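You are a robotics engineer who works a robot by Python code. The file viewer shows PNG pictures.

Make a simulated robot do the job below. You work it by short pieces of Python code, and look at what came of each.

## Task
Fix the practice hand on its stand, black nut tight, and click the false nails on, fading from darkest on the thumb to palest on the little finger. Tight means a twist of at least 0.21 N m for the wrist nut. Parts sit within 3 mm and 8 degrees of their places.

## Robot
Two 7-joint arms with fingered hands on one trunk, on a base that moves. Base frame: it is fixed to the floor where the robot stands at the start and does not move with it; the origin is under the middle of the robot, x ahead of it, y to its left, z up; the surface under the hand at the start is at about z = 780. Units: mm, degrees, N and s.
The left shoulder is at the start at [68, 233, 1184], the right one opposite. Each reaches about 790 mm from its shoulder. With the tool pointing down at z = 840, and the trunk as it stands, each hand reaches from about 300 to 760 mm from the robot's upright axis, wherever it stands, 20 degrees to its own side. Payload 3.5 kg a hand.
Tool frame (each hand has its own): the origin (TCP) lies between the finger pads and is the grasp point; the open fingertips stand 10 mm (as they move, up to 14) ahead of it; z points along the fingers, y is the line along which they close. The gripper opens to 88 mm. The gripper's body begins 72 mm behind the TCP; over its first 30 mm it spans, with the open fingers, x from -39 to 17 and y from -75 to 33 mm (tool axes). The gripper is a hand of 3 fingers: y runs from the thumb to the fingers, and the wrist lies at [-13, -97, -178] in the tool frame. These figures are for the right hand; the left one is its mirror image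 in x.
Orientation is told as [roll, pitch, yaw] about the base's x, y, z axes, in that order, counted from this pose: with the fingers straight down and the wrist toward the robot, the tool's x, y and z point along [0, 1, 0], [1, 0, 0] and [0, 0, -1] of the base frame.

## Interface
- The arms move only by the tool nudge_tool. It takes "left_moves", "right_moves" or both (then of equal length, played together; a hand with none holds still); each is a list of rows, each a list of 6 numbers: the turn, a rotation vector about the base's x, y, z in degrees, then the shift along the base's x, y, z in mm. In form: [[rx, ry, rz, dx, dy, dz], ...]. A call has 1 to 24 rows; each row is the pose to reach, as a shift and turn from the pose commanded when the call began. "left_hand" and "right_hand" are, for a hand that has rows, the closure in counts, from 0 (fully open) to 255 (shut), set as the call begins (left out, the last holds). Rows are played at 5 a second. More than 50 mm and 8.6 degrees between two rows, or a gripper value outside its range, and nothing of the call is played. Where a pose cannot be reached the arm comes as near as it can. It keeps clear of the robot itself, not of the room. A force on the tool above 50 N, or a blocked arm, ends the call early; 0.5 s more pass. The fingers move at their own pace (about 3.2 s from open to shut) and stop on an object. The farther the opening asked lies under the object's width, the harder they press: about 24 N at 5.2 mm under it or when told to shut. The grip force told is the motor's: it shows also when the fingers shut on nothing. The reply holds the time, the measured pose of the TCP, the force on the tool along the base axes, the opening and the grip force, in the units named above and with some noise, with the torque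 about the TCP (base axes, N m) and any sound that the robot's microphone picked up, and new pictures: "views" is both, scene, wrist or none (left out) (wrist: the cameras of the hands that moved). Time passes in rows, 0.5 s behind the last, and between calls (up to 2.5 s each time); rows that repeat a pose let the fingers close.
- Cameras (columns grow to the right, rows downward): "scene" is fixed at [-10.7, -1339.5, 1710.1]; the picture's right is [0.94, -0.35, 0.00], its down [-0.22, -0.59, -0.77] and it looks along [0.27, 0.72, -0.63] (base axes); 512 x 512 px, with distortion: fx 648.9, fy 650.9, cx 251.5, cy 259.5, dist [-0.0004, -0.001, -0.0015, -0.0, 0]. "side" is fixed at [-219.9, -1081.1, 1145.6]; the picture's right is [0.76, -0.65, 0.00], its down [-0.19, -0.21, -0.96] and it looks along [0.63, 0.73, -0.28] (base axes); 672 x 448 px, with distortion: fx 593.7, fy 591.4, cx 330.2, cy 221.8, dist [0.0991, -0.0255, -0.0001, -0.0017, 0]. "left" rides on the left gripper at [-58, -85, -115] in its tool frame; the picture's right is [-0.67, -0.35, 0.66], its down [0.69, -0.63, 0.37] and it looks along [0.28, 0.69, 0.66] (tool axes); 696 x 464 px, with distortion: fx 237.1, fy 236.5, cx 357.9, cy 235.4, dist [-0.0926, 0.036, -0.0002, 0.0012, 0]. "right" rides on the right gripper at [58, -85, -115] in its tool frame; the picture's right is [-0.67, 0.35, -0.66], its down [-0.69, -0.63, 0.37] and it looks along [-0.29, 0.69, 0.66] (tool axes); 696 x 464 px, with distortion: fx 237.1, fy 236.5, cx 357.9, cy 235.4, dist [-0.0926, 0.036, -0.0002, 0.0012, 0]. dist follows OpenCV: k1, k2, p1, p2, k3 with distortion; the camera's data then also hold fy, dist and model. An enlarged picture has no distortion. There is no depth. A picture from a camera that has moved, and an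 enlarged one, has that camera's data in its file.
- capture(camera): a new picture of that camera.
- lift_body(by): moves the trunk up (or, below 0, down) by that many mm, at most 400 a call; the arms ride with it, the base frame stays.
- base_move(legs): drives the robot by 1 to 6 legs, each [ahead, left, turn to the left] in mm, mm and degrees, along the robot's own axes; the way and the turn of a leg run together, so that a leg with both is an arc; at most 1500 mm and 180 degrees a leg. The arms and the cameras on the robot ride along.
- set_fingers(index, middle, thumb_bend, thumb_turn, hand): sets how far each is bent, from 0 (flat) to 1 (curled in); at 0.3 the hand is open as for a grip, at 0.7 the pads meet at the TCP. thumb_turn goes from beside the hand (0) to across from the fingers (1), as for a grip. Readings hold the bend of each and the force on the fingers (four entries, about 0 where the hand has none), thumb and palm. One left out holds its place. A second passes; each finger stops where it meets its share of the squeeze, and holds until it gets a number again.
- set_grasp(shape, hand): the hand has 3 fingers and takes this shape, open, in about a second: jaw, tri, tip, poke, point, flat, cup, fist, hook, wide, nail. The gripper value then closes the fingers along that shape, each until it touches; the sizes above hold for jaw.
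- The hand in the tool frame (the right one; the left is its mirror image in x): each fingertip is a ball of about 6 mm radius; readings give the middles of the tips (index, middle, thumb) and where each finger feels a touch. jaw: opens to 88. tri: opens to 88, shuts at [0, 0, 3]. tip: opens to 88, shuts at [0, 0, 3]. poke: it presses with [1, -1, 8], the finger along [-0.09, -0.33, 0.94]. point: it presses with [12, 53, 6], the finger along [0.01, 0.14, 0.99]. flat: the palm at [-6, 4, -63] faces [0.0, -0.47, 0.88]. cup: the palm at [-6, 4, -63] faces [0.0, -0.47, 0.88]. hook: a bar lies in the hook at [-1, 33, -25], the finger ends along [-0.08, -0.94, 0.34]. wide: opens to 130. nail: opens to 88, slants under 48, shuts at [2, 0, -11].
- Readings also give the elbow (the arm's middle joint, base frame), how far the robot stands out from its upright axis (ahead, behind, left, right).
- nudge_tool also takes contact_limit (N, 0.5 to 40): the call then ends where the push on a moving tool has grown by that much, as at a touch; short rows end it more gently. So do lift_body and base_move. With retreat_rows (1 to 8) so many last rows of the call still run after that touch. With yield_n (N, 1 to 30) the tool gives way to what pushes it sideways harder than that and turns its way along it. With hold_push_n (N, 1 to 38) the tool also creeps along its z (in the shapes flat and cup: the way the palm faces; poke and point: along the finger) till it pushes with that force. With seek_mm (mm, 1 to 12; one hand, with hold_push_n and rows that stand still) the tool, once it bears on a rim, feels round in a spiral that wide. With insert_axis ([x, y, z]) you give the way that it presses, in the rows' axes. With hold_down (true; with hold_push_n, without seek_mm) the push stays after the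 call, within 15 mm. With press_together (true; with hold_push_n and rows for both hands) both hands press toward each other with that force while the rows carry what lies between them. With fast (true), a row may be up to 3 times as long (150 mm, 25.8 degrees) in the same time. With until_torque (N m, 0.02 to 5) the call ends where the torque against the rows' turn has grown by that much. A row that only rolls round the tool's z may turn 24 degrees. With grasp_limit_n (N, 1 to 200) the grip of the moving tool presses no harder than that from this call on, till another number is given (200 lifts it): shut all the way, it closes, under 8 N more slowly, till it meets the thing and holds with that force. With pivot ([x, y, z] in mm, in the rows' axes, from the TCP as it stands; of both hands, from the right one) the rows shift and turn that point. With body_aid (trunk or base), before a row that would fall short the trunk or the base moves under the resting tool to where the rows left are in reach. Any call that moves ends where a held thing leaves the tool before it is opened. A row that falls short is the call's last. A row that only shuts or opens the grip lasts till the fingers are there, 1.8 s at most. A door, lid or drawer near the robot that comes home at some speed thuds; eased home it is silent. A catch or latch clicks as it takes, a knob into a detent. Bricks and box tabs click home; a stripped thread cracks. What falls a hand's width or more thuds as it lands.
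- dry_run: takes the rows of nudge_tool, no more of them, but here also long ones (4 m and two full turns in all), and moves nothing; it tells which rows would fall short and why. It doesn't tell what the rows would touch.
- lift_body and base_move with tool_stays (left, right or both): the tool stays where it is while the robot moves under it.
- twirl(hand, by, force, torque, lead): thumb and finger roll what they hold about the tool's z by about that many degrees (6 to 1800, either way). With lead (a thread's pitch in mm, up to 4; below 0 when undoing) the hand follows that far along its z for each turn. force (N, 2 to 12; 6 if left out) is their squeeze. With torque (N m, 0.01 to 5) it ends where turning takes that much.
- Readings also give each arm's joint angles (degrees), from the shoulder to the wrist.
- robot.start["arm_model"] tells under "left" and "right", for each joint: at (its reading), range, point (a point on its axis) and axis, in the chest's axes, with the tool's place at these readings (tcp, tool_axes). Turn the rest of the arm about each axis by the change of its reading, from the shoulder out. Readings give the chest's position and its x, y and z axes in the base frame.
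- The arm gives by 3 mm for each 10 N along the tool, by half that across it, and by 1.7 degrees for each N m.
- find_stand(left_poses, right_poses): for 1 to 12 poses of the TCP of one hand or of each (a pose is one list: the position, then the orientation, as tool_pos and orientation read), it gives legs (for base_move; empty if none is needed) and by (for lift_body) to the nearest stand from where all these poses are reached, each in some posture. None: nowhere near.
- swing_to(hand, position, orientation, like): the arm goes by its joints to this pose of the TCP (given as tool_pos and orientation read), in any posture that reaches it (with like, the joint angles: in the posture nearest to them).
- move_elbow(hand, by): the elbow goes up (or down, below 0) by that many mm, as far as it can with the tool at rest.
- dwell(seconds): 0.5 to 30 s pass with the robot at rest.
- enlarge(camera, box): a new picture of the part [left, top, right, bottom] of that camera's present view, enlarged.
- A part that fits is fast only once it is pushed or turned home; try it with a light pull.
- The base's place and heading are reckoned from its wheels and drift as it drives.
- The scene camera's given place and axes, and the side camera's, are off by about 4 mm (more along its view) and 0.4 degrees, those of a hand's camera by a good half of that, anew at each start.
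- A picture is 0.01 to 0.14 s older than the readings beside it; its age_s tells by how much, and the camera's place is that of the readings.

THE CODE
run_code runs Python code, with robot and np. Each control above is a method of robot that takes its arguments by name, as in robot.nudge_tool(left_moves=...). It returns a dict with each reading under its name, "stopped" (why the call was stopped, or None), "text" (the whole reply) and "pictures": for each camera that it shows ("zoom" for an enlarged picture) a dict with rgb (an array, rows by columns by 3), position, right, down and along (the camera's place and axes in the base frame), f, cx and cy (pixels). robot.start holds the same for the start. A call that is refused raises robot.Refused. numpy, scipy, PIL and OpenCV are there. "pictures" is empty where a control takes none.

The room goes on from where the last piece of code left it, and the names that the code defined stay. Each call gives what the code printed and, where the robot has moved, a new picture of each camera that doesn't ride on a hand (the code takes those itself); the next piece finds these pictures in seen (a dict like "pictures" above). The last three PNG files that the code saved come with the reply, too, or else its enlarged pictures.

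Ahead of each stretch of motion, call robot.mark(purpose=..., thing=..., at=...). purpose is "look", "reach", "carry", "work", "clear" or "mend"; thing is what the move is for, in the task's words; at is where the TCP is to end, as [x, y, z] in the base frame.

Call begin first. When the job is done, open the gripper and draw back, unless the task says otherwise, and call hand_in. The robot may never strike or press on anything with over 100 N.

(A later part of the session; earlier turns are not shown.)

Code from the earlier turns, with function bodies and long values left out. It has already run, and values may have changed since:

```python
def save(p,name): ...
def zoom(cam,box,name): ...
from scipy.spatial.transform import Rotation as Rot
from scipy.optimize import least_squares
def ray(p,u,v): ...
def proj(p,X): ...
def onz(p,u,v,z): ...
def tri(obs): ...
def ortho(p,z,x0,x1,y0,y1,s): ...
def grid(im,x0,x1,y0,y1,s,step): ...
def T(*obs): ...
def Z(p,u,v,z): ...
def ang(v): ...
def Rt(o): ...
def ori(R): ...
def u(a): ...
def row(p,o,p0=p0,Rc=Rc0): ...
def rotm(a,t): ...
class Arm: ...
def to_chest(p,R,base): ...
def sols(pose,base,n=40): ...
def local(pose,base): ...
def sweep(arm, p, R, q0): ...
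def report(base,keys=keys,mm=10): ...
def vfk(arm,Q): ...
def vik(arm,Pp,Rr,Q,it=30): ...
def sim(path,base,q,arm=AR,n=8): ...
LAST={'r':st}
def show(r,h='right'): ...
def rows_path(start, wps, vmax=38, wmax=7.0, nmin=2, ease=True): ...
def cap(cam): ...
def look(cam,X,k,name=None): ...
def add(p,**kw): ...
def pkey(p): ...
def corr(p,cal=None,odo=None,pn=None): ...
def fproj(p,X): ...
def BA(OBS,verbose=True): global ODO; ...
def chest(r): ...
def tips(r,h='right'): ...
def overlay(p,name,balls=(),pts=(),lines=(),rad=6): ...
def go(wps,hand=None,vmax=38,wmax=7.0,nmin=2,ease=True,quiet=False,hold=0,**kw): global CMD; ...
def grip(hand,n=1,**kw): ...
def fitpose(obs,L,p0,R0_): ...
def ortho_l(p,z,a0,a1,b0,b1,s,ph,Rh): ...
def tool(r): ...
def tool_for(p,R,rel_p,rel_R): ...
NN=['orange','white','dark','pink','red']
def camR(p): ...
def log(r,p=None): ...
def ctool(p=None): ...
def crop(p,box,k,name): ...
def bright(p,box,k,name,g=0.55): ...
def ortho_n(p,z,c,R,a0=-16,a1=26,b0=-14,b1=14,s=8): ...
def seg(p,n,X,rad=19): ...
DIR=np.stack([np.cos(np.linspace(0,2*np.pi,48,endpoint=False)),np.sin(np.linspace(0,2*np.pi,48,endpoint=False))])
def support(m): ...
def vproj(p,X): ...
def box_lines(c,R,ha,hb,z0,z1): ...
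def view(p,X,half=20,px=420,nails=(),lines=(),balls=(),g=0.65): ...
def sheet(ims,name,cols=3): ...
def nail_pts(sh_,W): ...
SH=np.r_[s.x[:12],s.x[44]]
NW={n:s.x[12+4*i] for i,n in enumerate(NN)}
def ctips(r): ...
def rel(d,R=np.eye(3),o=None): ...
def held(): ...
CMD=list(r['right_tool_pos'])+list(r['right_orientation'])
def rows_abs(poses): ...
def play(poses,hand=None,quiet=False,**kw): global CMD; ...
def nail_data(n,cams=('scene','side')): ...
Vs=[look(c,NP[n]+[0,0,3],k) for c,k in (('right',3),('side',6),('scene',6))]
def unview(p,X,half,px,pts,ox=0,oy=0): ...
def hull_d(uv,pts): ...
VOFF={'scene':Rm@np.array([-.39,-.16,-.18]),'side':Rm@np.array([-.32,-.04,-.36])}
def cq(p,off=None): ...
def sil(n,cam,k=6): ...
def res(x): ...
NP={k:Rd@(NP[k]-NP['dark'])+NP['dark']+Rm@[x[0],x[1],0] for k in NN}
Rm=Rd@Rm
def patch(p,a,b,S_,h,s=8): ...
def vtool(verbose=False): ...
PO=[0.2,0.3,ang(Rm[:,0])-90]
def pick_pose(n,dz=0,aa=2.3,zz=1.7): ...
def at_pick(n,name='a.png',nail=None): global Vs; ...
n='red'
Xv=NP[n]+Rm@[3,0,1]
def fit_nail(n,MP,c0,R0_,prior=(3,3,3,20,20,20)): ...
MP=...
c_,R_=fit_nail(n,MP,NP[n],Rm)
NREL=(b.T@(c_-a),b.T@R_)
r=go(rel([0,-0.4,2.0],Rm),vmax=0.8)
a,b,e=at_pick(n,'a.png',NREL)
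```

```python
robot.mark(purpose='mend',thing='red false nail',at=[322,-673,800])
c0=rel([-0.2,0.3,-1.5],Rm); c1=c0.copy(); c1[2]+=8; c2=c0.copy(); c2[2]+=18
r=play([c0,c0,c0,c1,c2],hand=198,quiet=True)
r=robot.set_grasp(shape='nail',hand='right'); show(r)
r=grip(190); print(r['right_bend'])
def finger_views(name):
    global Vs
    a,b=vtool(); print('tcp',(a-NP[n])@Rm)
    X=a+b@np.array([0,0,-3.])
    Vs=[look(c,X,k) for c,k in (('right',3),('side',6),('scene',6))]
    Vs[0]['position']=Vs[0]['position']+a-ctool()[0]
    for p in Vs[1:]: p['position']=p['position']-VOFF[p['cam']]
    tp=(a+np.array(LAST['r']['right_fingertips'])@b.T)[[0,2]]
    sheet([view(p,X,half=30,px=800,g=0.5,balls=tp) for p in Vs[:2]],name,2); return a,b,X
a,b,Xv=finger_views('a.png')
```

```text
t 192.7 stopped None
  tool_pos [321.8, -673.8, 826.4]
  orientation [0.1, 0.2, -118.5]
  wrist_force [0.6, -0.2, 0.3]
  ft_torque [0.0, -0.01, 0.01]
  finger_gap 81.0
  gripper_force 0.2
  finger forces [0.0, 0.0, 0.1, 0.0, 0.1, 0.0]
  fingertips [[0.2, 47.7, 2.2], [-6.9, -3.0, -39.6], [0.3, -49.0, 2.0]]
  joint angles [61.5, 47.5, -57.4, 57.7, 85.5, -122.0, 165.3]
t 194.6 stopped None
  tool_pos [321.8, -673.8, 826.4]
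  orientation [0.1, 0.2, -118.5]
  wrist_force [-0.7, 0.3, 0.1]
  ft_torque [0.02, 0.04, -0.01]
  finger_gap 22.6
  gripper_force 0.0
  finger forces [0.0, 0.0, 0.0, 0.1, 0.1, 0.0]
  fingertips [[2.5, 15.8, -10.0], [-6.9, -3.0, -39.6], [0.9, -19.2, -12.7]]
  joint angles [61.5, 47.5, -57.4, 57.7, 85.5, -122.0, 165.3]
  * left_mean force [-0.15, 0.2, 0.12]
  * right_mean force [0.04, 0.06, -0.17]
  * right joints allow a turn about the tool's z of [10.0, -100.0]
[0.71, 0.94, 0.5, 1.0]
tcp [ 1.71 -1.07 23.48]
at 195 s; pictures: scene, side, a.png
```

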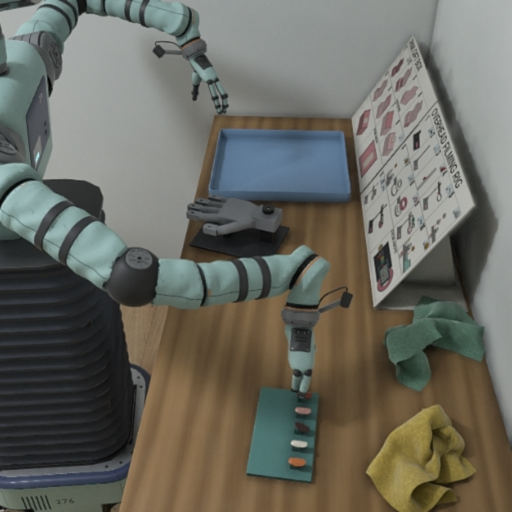

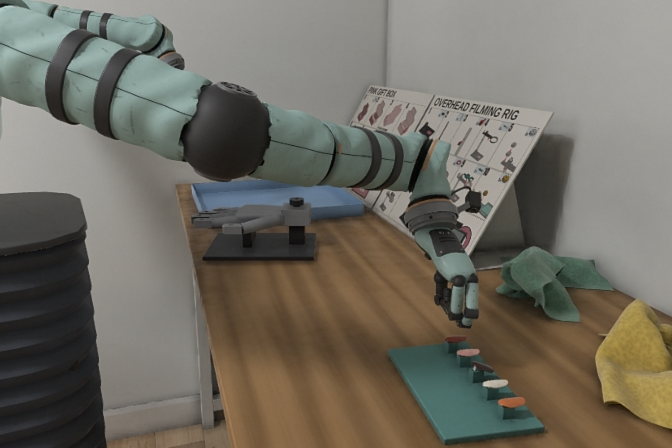

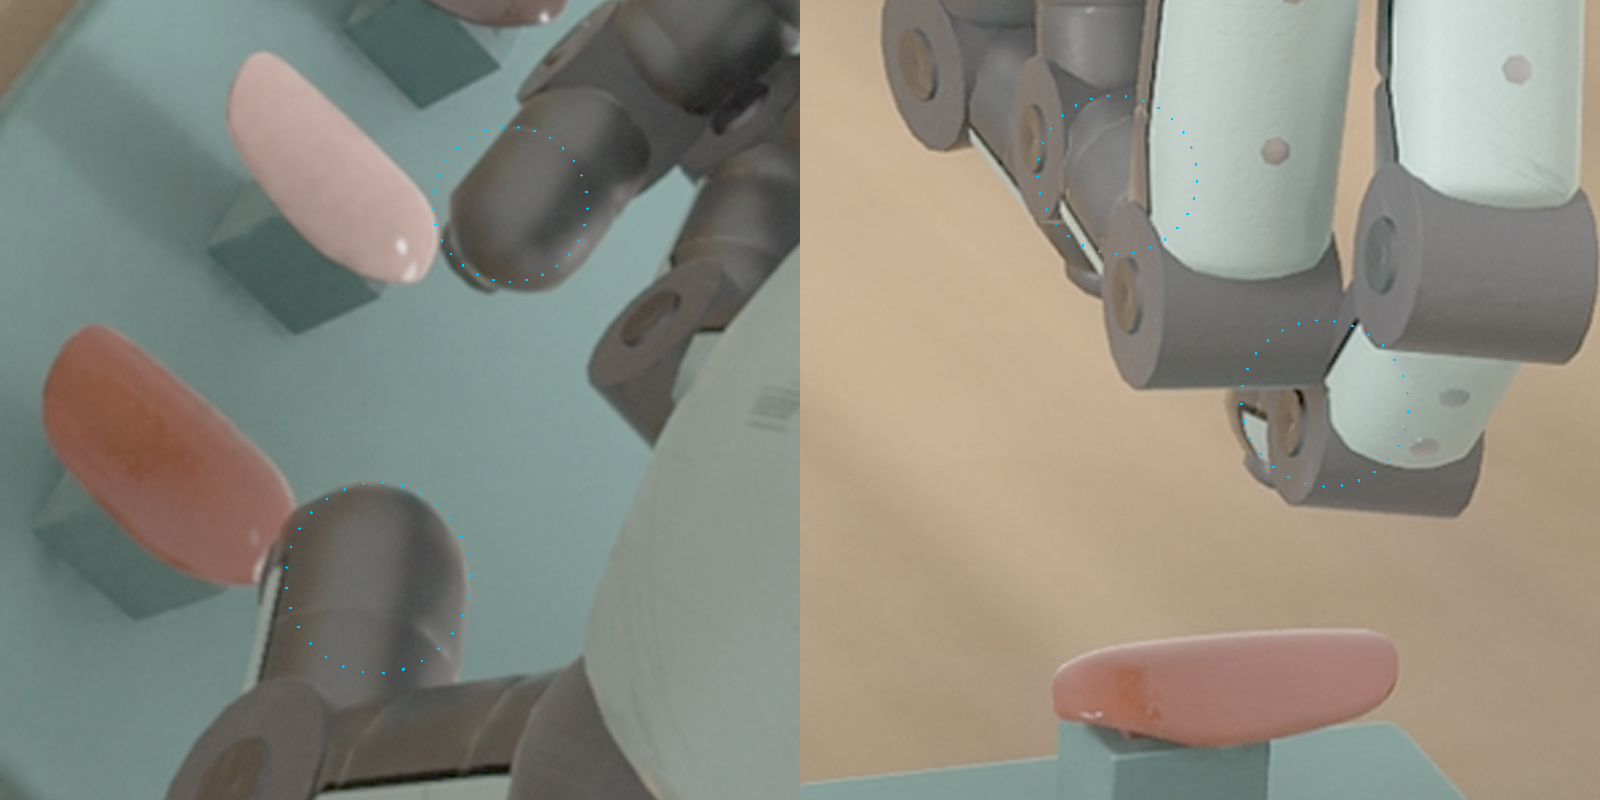

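```python
def onx(p,pt,x,half=30,px=800,ox=0):
    o,d=ray(corr(p),*unview(p,Xv,half,px,[pt],ox)[0]); o=(o-a)@b; d=d@b; return o+d*(x-o[0])/d[0]
for x in (1,2,3): print(x,'iball',onx(Vs[0],(526,214),x),'icap',onx(Vs[0],(464,272),x),'tball',onx(Vs[0],(372,577),x),'| side: iball',onx(Vs[1],(1308,395),x,ox=800),'iknuckle',onx(Vs[1],(1290,420),x-7,ox=800),'tknuckle',onx(Vs[1],(915,65),x-7.5,ox=800))
Y1=look('right',a+b@[2,12,-7],6); Y1['position']=Y1['position']+a-ctool()[0]
Y2=look('left',a,6)
sheet([view(Y1,a+b@[2,12,-7],half=13,px=700,g=0.45),view(Vs[2],Xv,half=30,px=700,g=0.5)],'a.png',2); save(Y2,'b.png')
```

```text
1 iball [  1.    16.02 -10.26] icap [ 1.   11.72 -5.18] tball [  1.   -19.18 -12.15] | side: iball [  1.    16.07 -10.95] iknuckle [ -6.    28.03 -15.39] tknuckle [ -6.5  -41.74 -12.68]
2 iball [  2.    14.26 -12.06] icap [ 2.   10.03 -7.07] tball [  2.   -20.34 -13.92] | side: iball [ 2.   13.98 -9.86] iknuckle [ -5.    25.93 -14.29] tknuckle [ -5.5  -44.09 -11.57]
3 iball [  3.    12.5  -13.86] icap [ 3.    8.34 -8.96] tball [  3.   -21.5  -15.69] | side: iball [ 3.   11.9  -8.77] iknuckle [ -4.    23.84 -13.18] tknuckle [ -4.5  -46.44 -10.45]
at 195 s; pictures: a.png, b.png
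```

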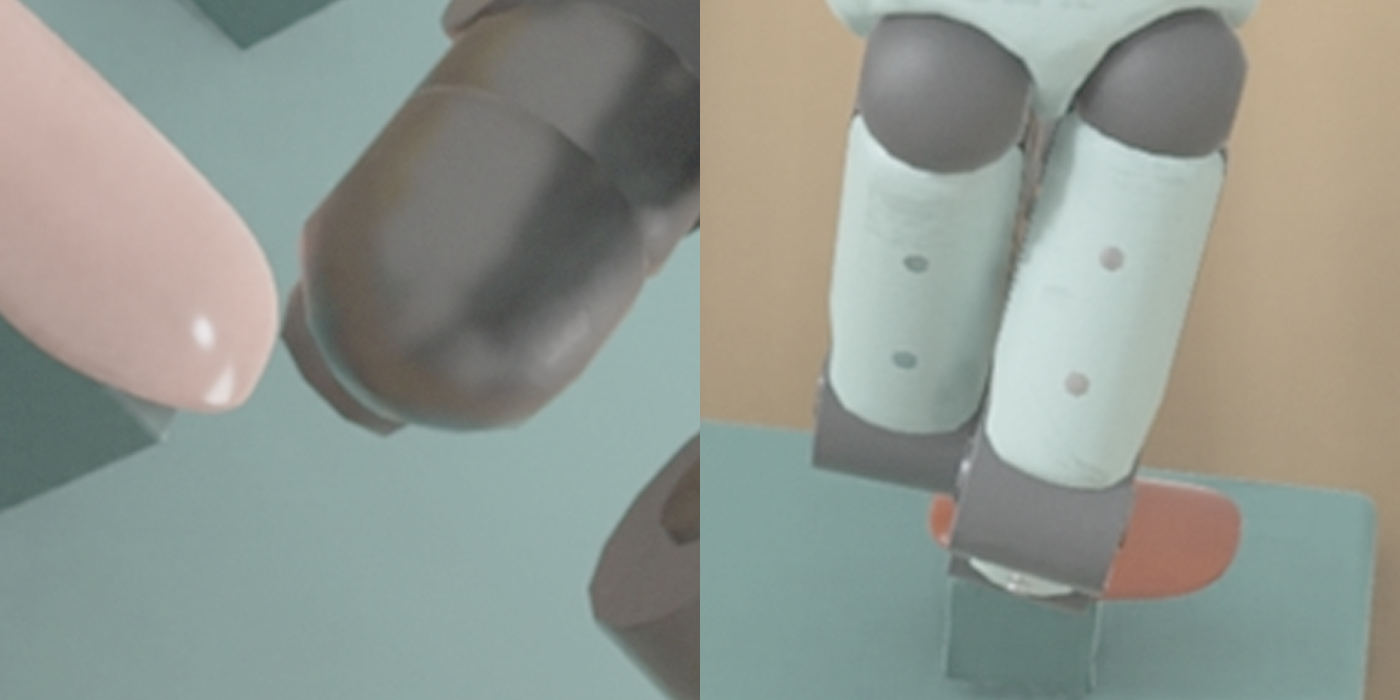

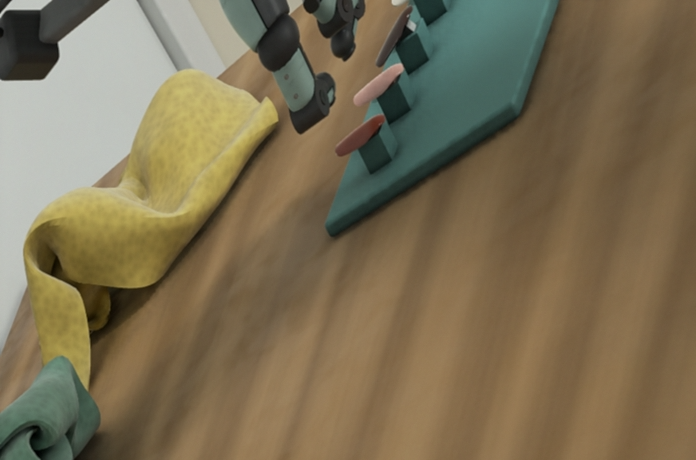

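```python
def fit_mat(pairs):
    global NP,Rm
    SI=[]
    for k,c in pairs:
        try:
            X=NP[k]+Rm@[7,0,4]; p=look(c,X,6); s=support(seg(p,k,X)); q=cq(p); sc=q['f']/((X-q['position'])@q['along'])
            e=((vproj(q,nail_pts(SH,NW[k])@Rm.T+NP[k])@DIR).max(0)-s)/sc; t=np.linalg.lstsq(DIR.T,-e,rcond=None)[0]
            if np.abs(e+DIR.T@t).max()<0.75: SI.append((k,q,s,sc))
        except Exception as ex: print(ex)
    c0=np.mean([NP[k] for k,_,_,_ in SI],0)
    def res(x):
        Rd=rotm([0,0,1],np.radians(x[2]))
        return np.concatenate([((vproj(q,nail_pts(SH,NW[k])@(Rd@Rm).T+Rd@(NP[k]-c0)+c0+Rm@[x[0],x[1],0])@DIR).max(0)-s)/sc/0.6 for k,q,s,sc in SI]+[[x[2]/0.2]])
    x=least_squares(res,np.zeros(3)).x; print('mat',x,len(SI))
    Rd=rotm([0,0,1],np.radians(x[2])); NP={k:Rd@(NP[k]-c0)+c0+Rm@[x[0],x[1],0] for k in NN}; Rm=Rd@Rm
fit_mat([(k,c) for k in ('orange','white','pink','red') for c in ('scene','side')])
a,b=vtool(); e=(a-NP[n])@Rm; bias=a-np.array(CMD[:3]); print(e,bias)
o=[0.2,-1.8,PO[2]]
tg=list(NP[n]+Rm@[2.4,-0.6,-7.0]-[0.7,-0.9,0.4])+o
w=np.array(tg); w[2]+=12
r=go([w,tg],hand=202,vmax=5,contact_limit=3); a,b,e=at_pick(n); print('TCP',(a-NP[n])@Rm)
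```

```text
mat [ 0.19 -0.2  -0.14] 6
[ 1.31 -0.86 23.48] [ 0.58 -0.62  0.78]
t 196.6 stopped None
  tool_pos [322.4, -672.5, 796.8]
  orientation [0.1, -1.8, -118.3]
  wrist_force [0.0, -0.1, 0.5]
  ft_torque [-0.02, 0.0, 0.0]
  finger_gap 18.6
  gripper_force 0.1
  finger forces [1.1, 0.0, 0.1, 0.1, 0.0, 0.0]
  fingertips [[2.2, 14.2, -11.0], [-6.9, -3.0, -39.6], [0.5, -15.5, -12.6]]
  joint angles [60.9, 43.5, -59.2, 51.6, 80.2, -116.9, 162.7]
  * right_touch [[0.1, 31.1, -11.9], None, None]
  * right joints allow a turn about the tool's z of [20.0, -100.0]
tcp [ 322.75 -673.08  796.22] [   0.08   -1.62 -118.34] cmd [ 322.7 -672.5  794.6    0.2   -1.8 -118.4] PINCH at [ 1.66  0.03 -9.  ]
TCP [ 1.66 -0.58 -5.78]
at 197 s; pictures: scene, side, a.png
```

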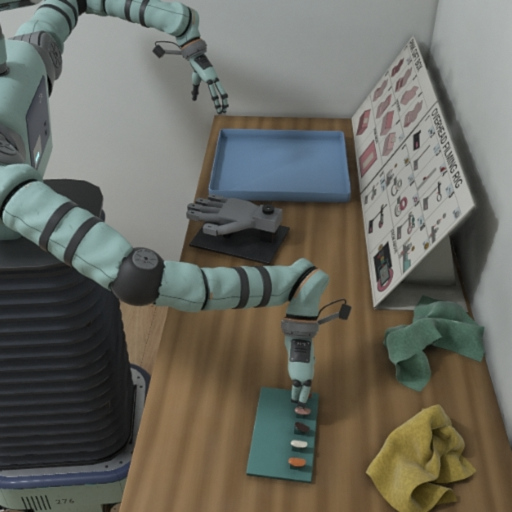

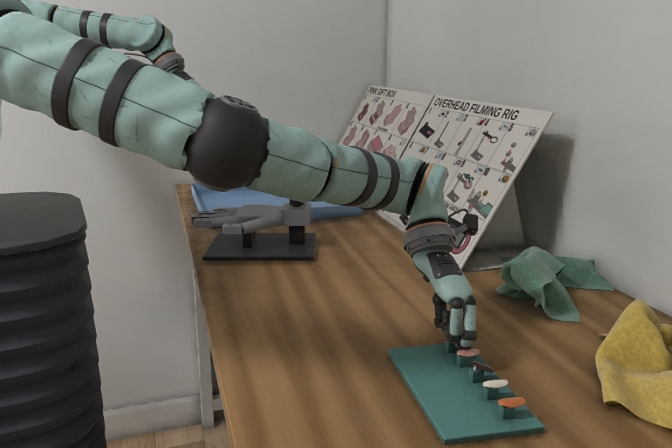

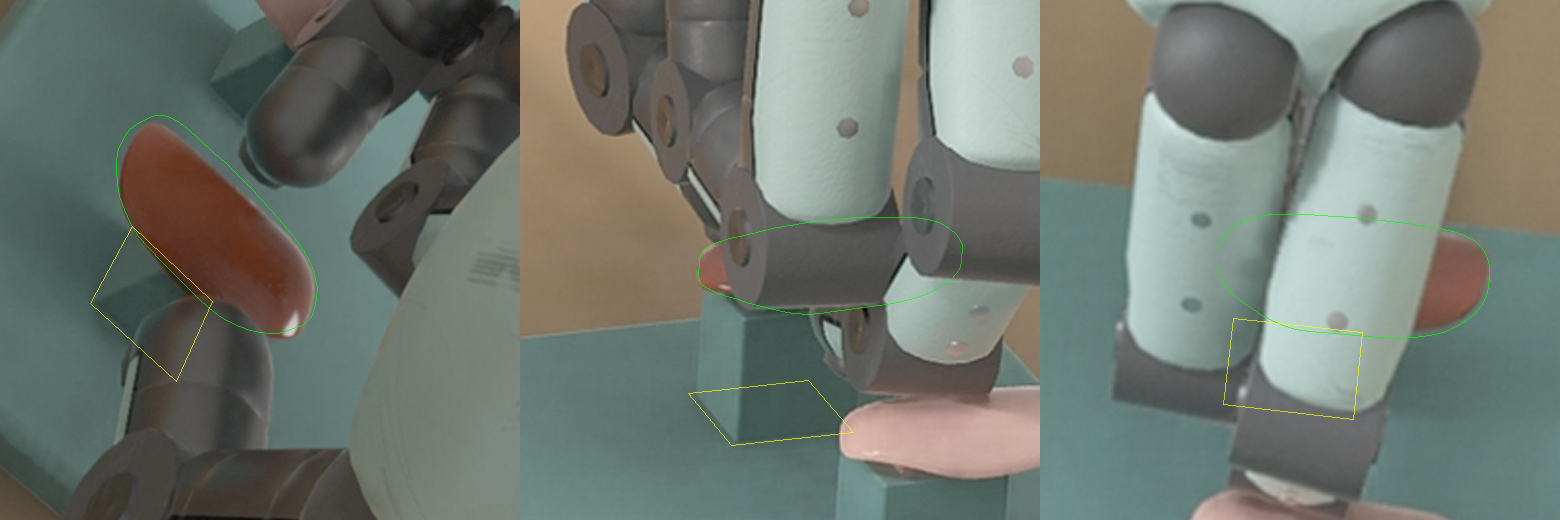

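```python
c1=rel([0.6,0.2,-0.7],Rm)
r=play([c1]*6,hand=255,grasp_limit_n=3); a,b,e=at_pick(n); print('TCP',(a-NP[n])@Rm)
Xv=NP[n]+Rm@[3,0,1]
sheet([view(p,Xv,half=20,px=800,g=0.5) for p in Vs[:2]],'b.png',2)
```

```text
t 201.2 stopped None
  tool_pos [323.5, -673.0, 795.4]
  orientation [0.1, -1.7, -118.4]
  wrist_force [-1.2, -1.3, 1.0]
  ft_torque [0.0, -0.01, 0.03]
  finger_gap 9.6
  gripper_force 3.0
  finger forces [2.9, 0.0, 0.0, 0.0, 1.5, 0.0]
  fingertips [[3.5, 10.3, -11.2], [-6.5, -2.1, -43.7], [2.1, -13.0, -11.4]]
  joint angles [61.0, 43.2, -59.3, 51.1, 80.0, -116.6, 162.4]
  * left_mean force [0.22, -0.12, 0.22]
  * right_mean force [-0.72, -1.03, 1.12]
  * right_touch [[2.4, 6.2, -7.4], None, [2.0, -7.7, -9.3]]
  * right joints allow a turn about the tool's z of [20.0, -100.0]
tcp [ 323.4  -673.15  795.47] [   0.11   -1.7  -118.36] cmd [ 323.3 -672.7  793.9    0.2   -1.8 -118.4] PINCH at [ 2.27  0.27 -9.75]
TCP [ 2.27 -0.34 -6.53]
at 202 s; pictures: scene, side, a.png, b.png
```

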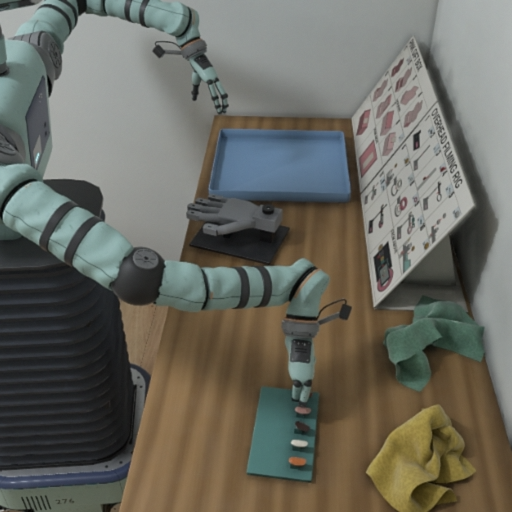

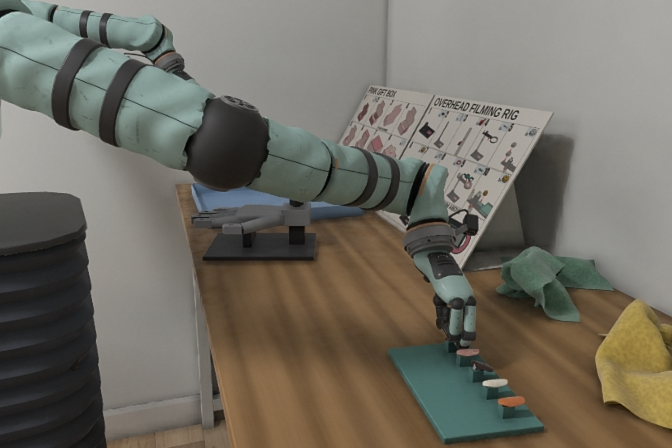

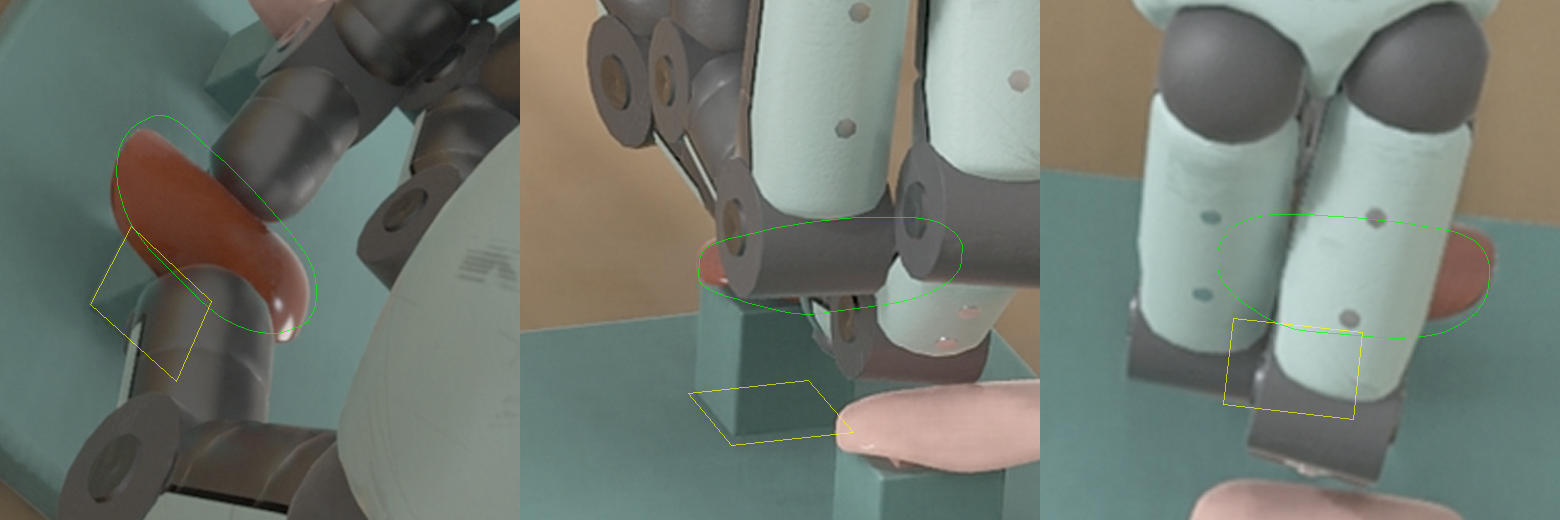

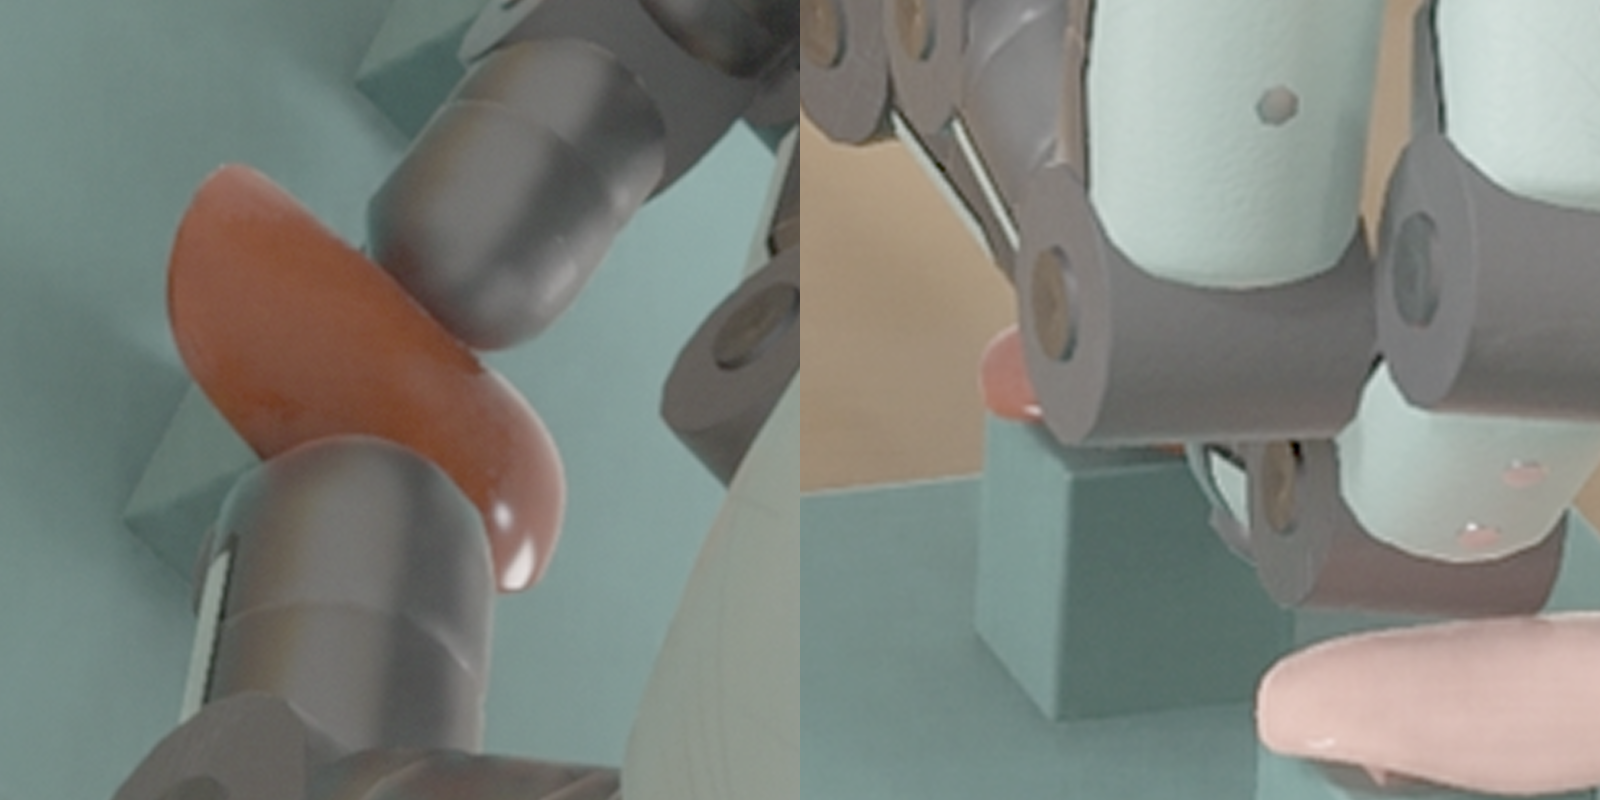

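```python
c1=rel([0,0.2,-1.6],Rm)
r=play([rel([0,0.1,-0.9],Rm),c1,c1,c1],hand=255,grasp_limit_n=7); a,b,e=at_pick(n); print('TCP',(a-NP[n])@Rm)
sheet([view(p,Xv,half=20,px=800,g=0.5) for p in Vs[:2]],'b.png',2)
```

```text
t 204.9 stopped None
  tool_pos [323.7, -673.1, 795.1]
  orientation [0.1, -1.7, -118.4]
  wrist_force [-2.0, -0.6, 4.0]
  ft_torque [-0.01, -0.03, 0.01]
  finger_gap 9.8
  gripper_force 4.7
  finger forces [5.9, 0.1, 0.0, 0.1, 3.5, 0.0]
  fingertips [[3.3, 9.1, -10.7], [-7.1, -3.2, -46.8], [2.1, -12.2, -12.3]]
  joint angles [61.1, 42.9, -59.3, 50.6, 79.7, -116.3, 162.1]
  * left_mean force [-0.15, 0.25, 0.29]
  * right_mean force [-0.98, -1.36, 3.52]
  * right_touch [[3.1, 5.8, -8.4], None, [1.6, -8.4, -8.7]]
  * right joints allow a turn about the tool's z of [20.0, -100.0]
tcp [ 323.69 -673.23  795.16] [   0.16   -1.73 -118.36] cmd [ 323.4 -672.5  792.3    0.2   -1.8 -118.4] PINCH at [  2.56   0.34 -10.06]
TCP [ 2.56 -0.27 -6.84]
at 205 s; pictures: scene, side, a.png, b.png
```

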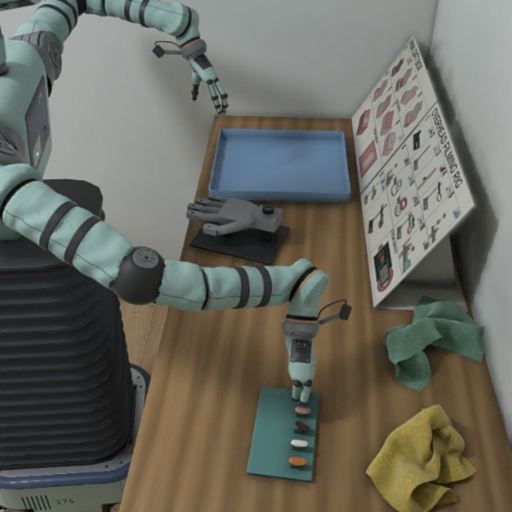

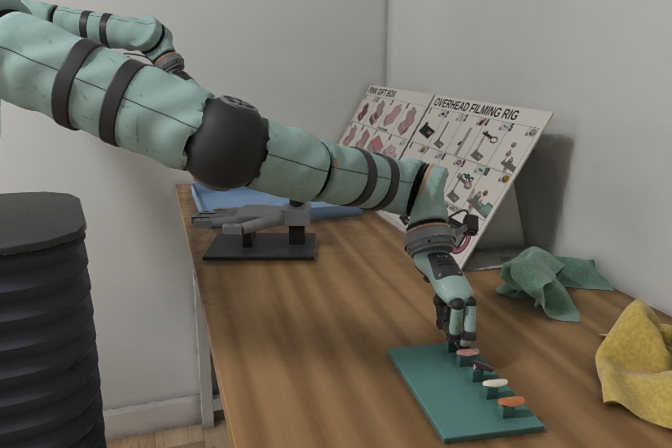

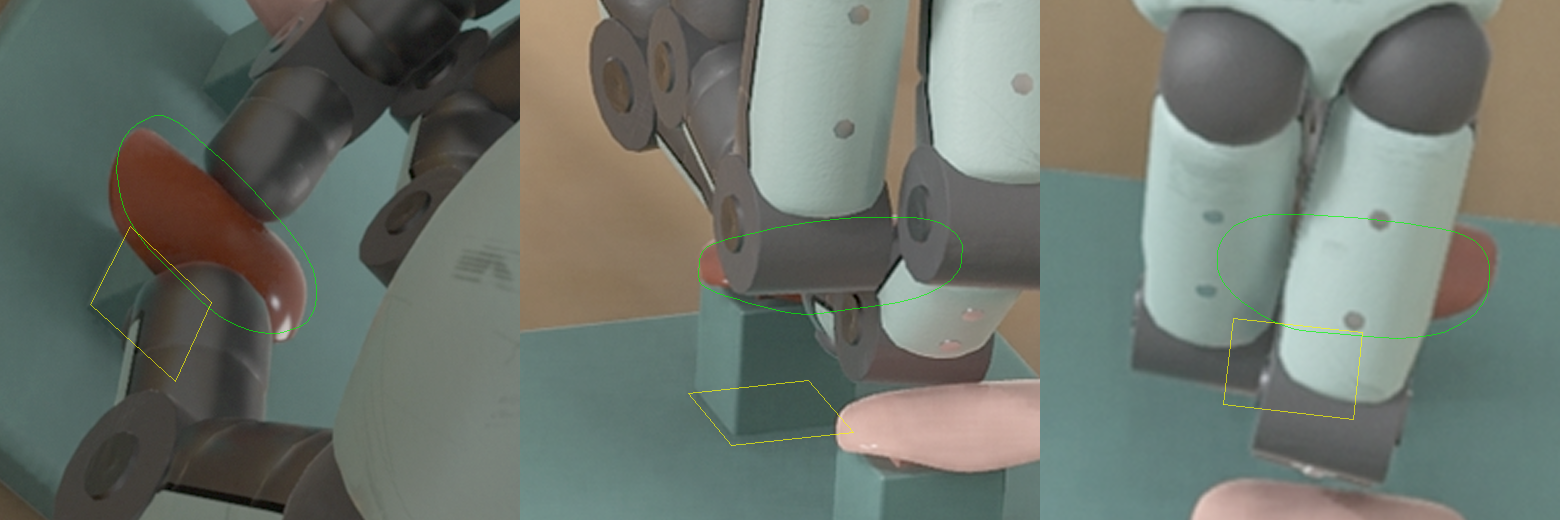

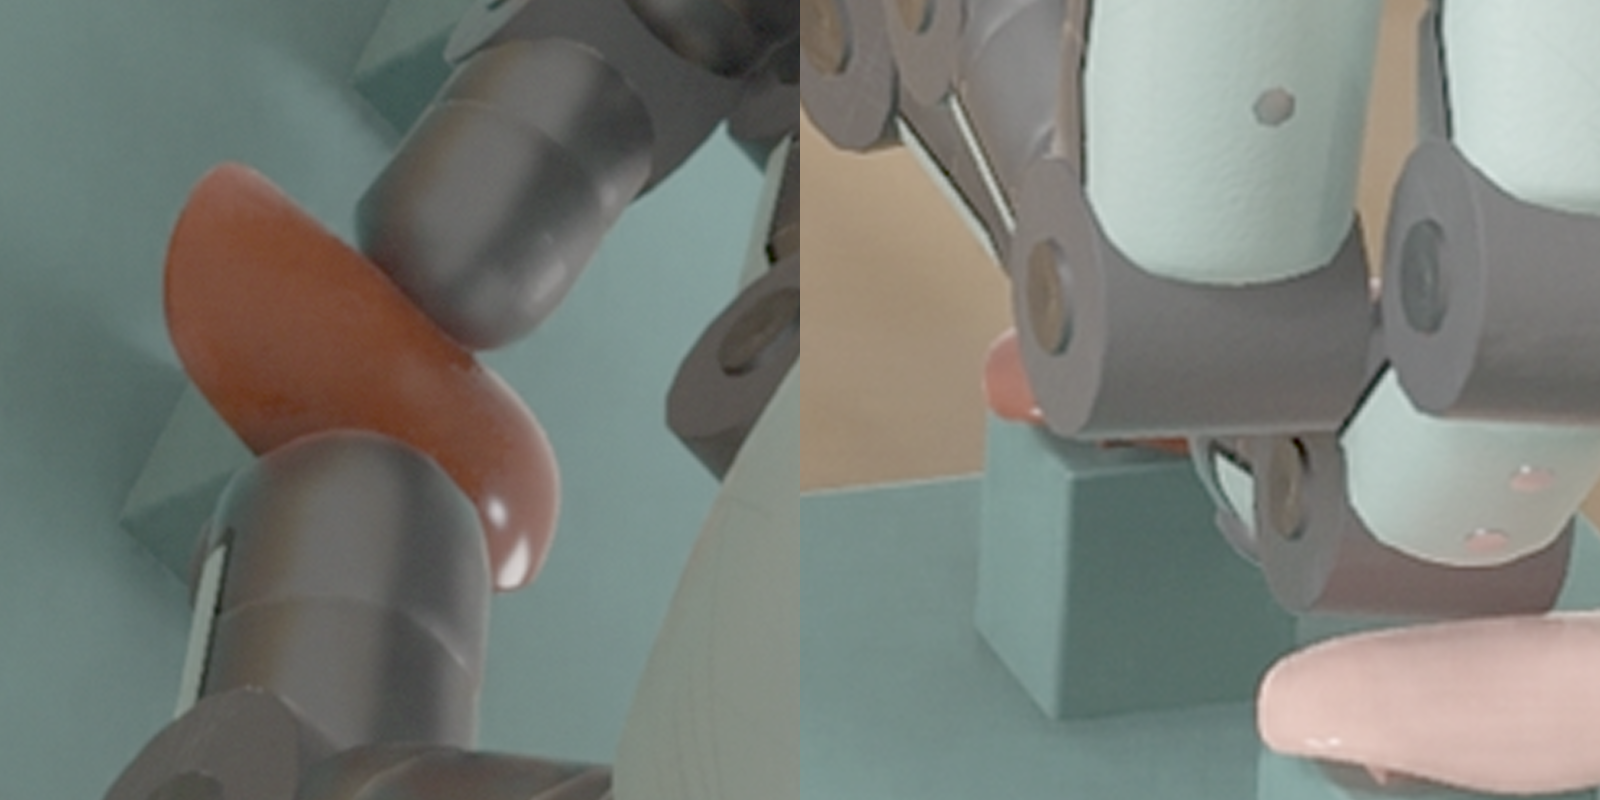

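```python
Vp=Vs; ap,bp=a,b
r=go(rel([0,-0.3,3.9],Rm),vmax=0.8); a,b,e=at_pick(n); print('TCP',(a-NP[n])@Rm)
sheet([view(Vp[0],Xv,half=20,px=600,g=0.5),view(Vs[0],Xv+a-ap,half=20,px=600,g=0.5),view(Vp[1],Xv,half=20,px=600,g=0.5),view(Vs[1],Xv,half=20,px=600,g=0.5)],'b.png',2)
```

```text
t 206.9 stopped None
  tool_pos [325.2, -672.5, 796.5]
  orientation [0.2, -1.7, -118.4]
  wrist_force [1.2, -0.4, -0.3]
  ft_torque [-0.01, 0.02, 0.02]
  finger_gap 6.9
  gripper_force 5.2
  finger forces [4.6, 0.1, 0.0, 0.0, 4.4, 0.0]
  fingertips [[2.7, 7.4, -9.9], [-7.1, -3.2, -46.8], [1.6, -11.2, -12.2]]
  joint angles [61.0, 43.4, -59.1, 51.6, 80.2, -117.2, 162.7]
  * right_touch [[1.0, 4.7, -6.3], None, [2.5, -7.6, -7.7]]
  * right joints allow a turn about the tool's z of [20.0, -100.0]
tcp [ 324.24 -673.3   797.38] [   0.07   -1.74 -118.31] cmd [ 323.3 -672.7  796.2    0.2   -1.8 -118.4] PINCH at [ 3.07  0.54 -7.84]
TCP [ 3.07 -0.06 -4.62]
at 207 s; pictures: scene, side, a.png, b.png
```

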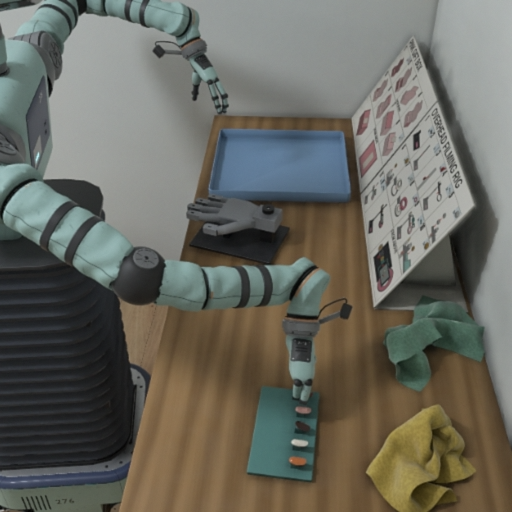

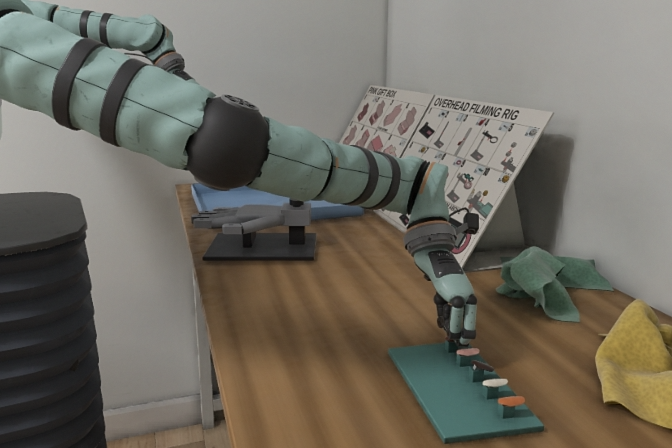

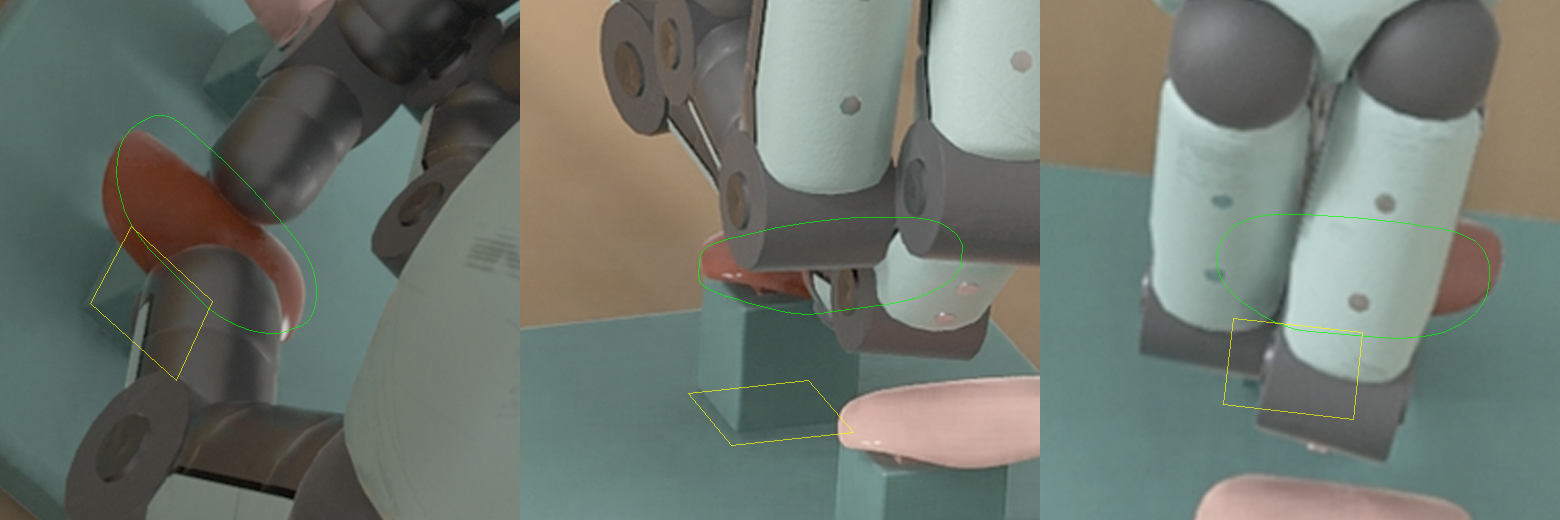

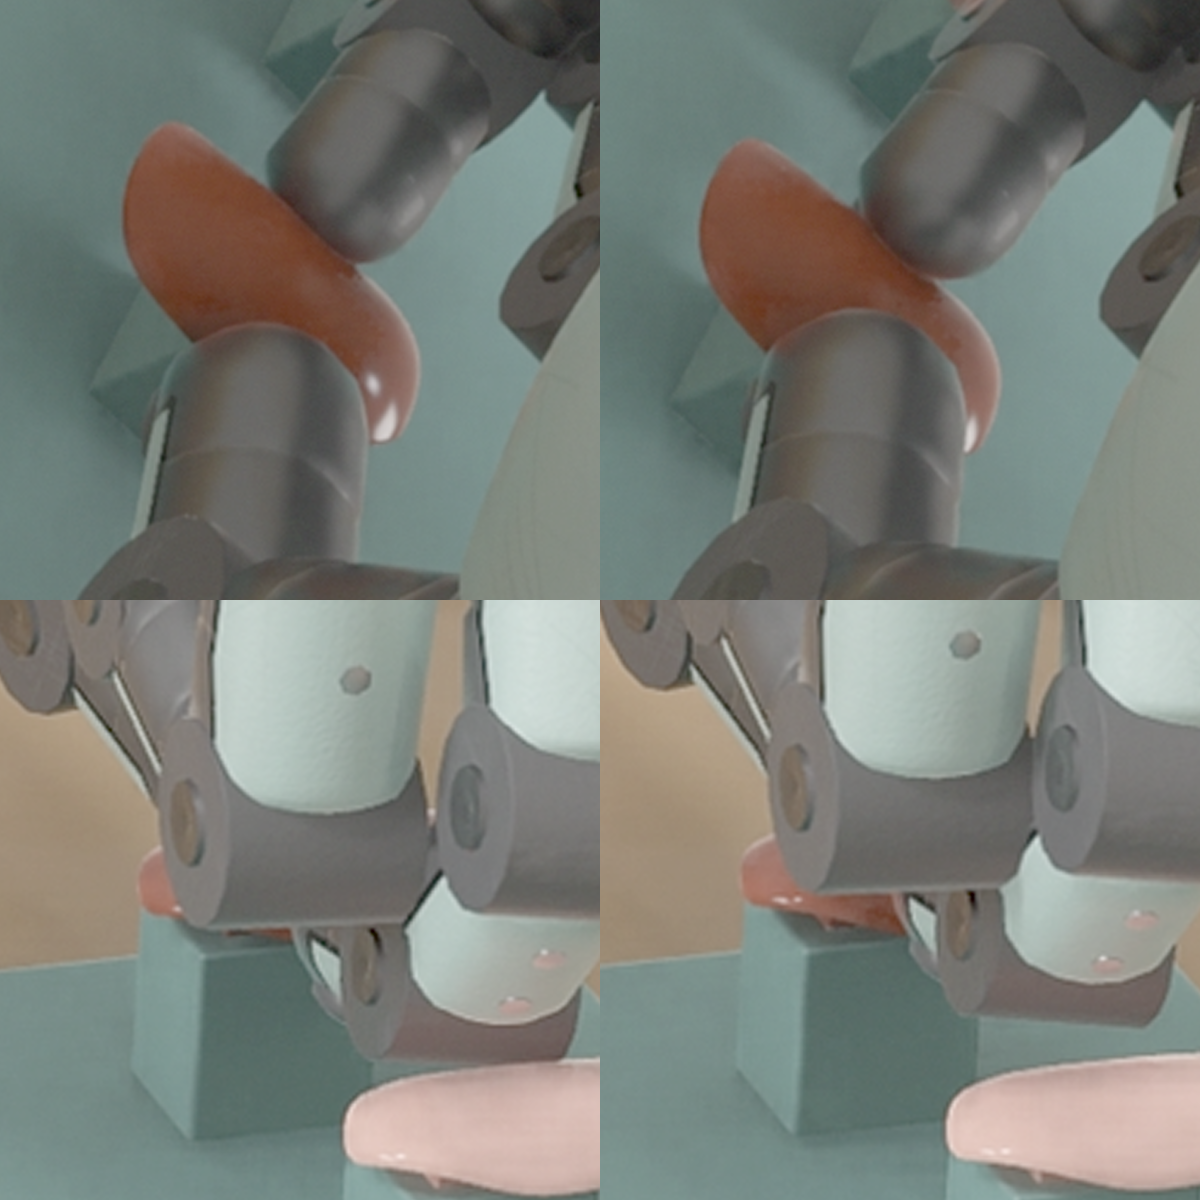

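```python
def step(d,**kw):
    global Vp,ap,a,b,r
    Vp=Vs; ap=a
    r=go(rel(d,Rm),**kw); a,b,e=at_pick(n,'x.png'); print('TCP',(a-NP[n])@Rm)
    sheet([view(Vp[0],Xv+ap-a0_,half=20,px=600,g=0.5),view(Vs[0],Xv+a-a0_,half=20,px=600,g=0.5),view(Vp[1],Xv,half=20,px=600,g=0.5),view(Vs[1],Xv,half=20,px=600,g=0.5)],'x.png',2)
a0_=a
step([-0.3,0,2.5],vmax=1.0)
```

```text
t 207.8 stopped None
  tool_pos [322.4, -673.9, 800.1]
  orientation [0.3, -1.7, -118.4]
  wrist_force [0.4, -0.2, 0.3]
  ft_torque [-0.01, -0.02, 0.03]
  finger_gap 6.3
  gripper_force 5.4
  finger forces [6.4, 0.0, 0.1, 0.1, 6.1, 0.0]
  fingertips [[2.7, 7.4, -9.9], [-7.1, -3.2, -46.8], [1.6, -11.2, -12.2]]
  joint angles [61.0, 43.8, -58.9, 52.2, 80.6, -117.7, 163.0]
  * right_touch [[1.4, 5.8, -6.0], None, [3.0, -7.7, -6.8]]
  * right joints allow a turn about the tool's z of [20.0, -100.0]
tcp [ 323.49 -673.41  800.07] [   0.17   -1.65 -118.28] cmd [ 323.  -672.6  798.7    0.2   -1.8 -118.4] PINCH at [ 2.47  0.09 -5.15]
TCP [ 2.47 -0.52 -1.93]
at 208 s; pictures: scene, side, x.png
```

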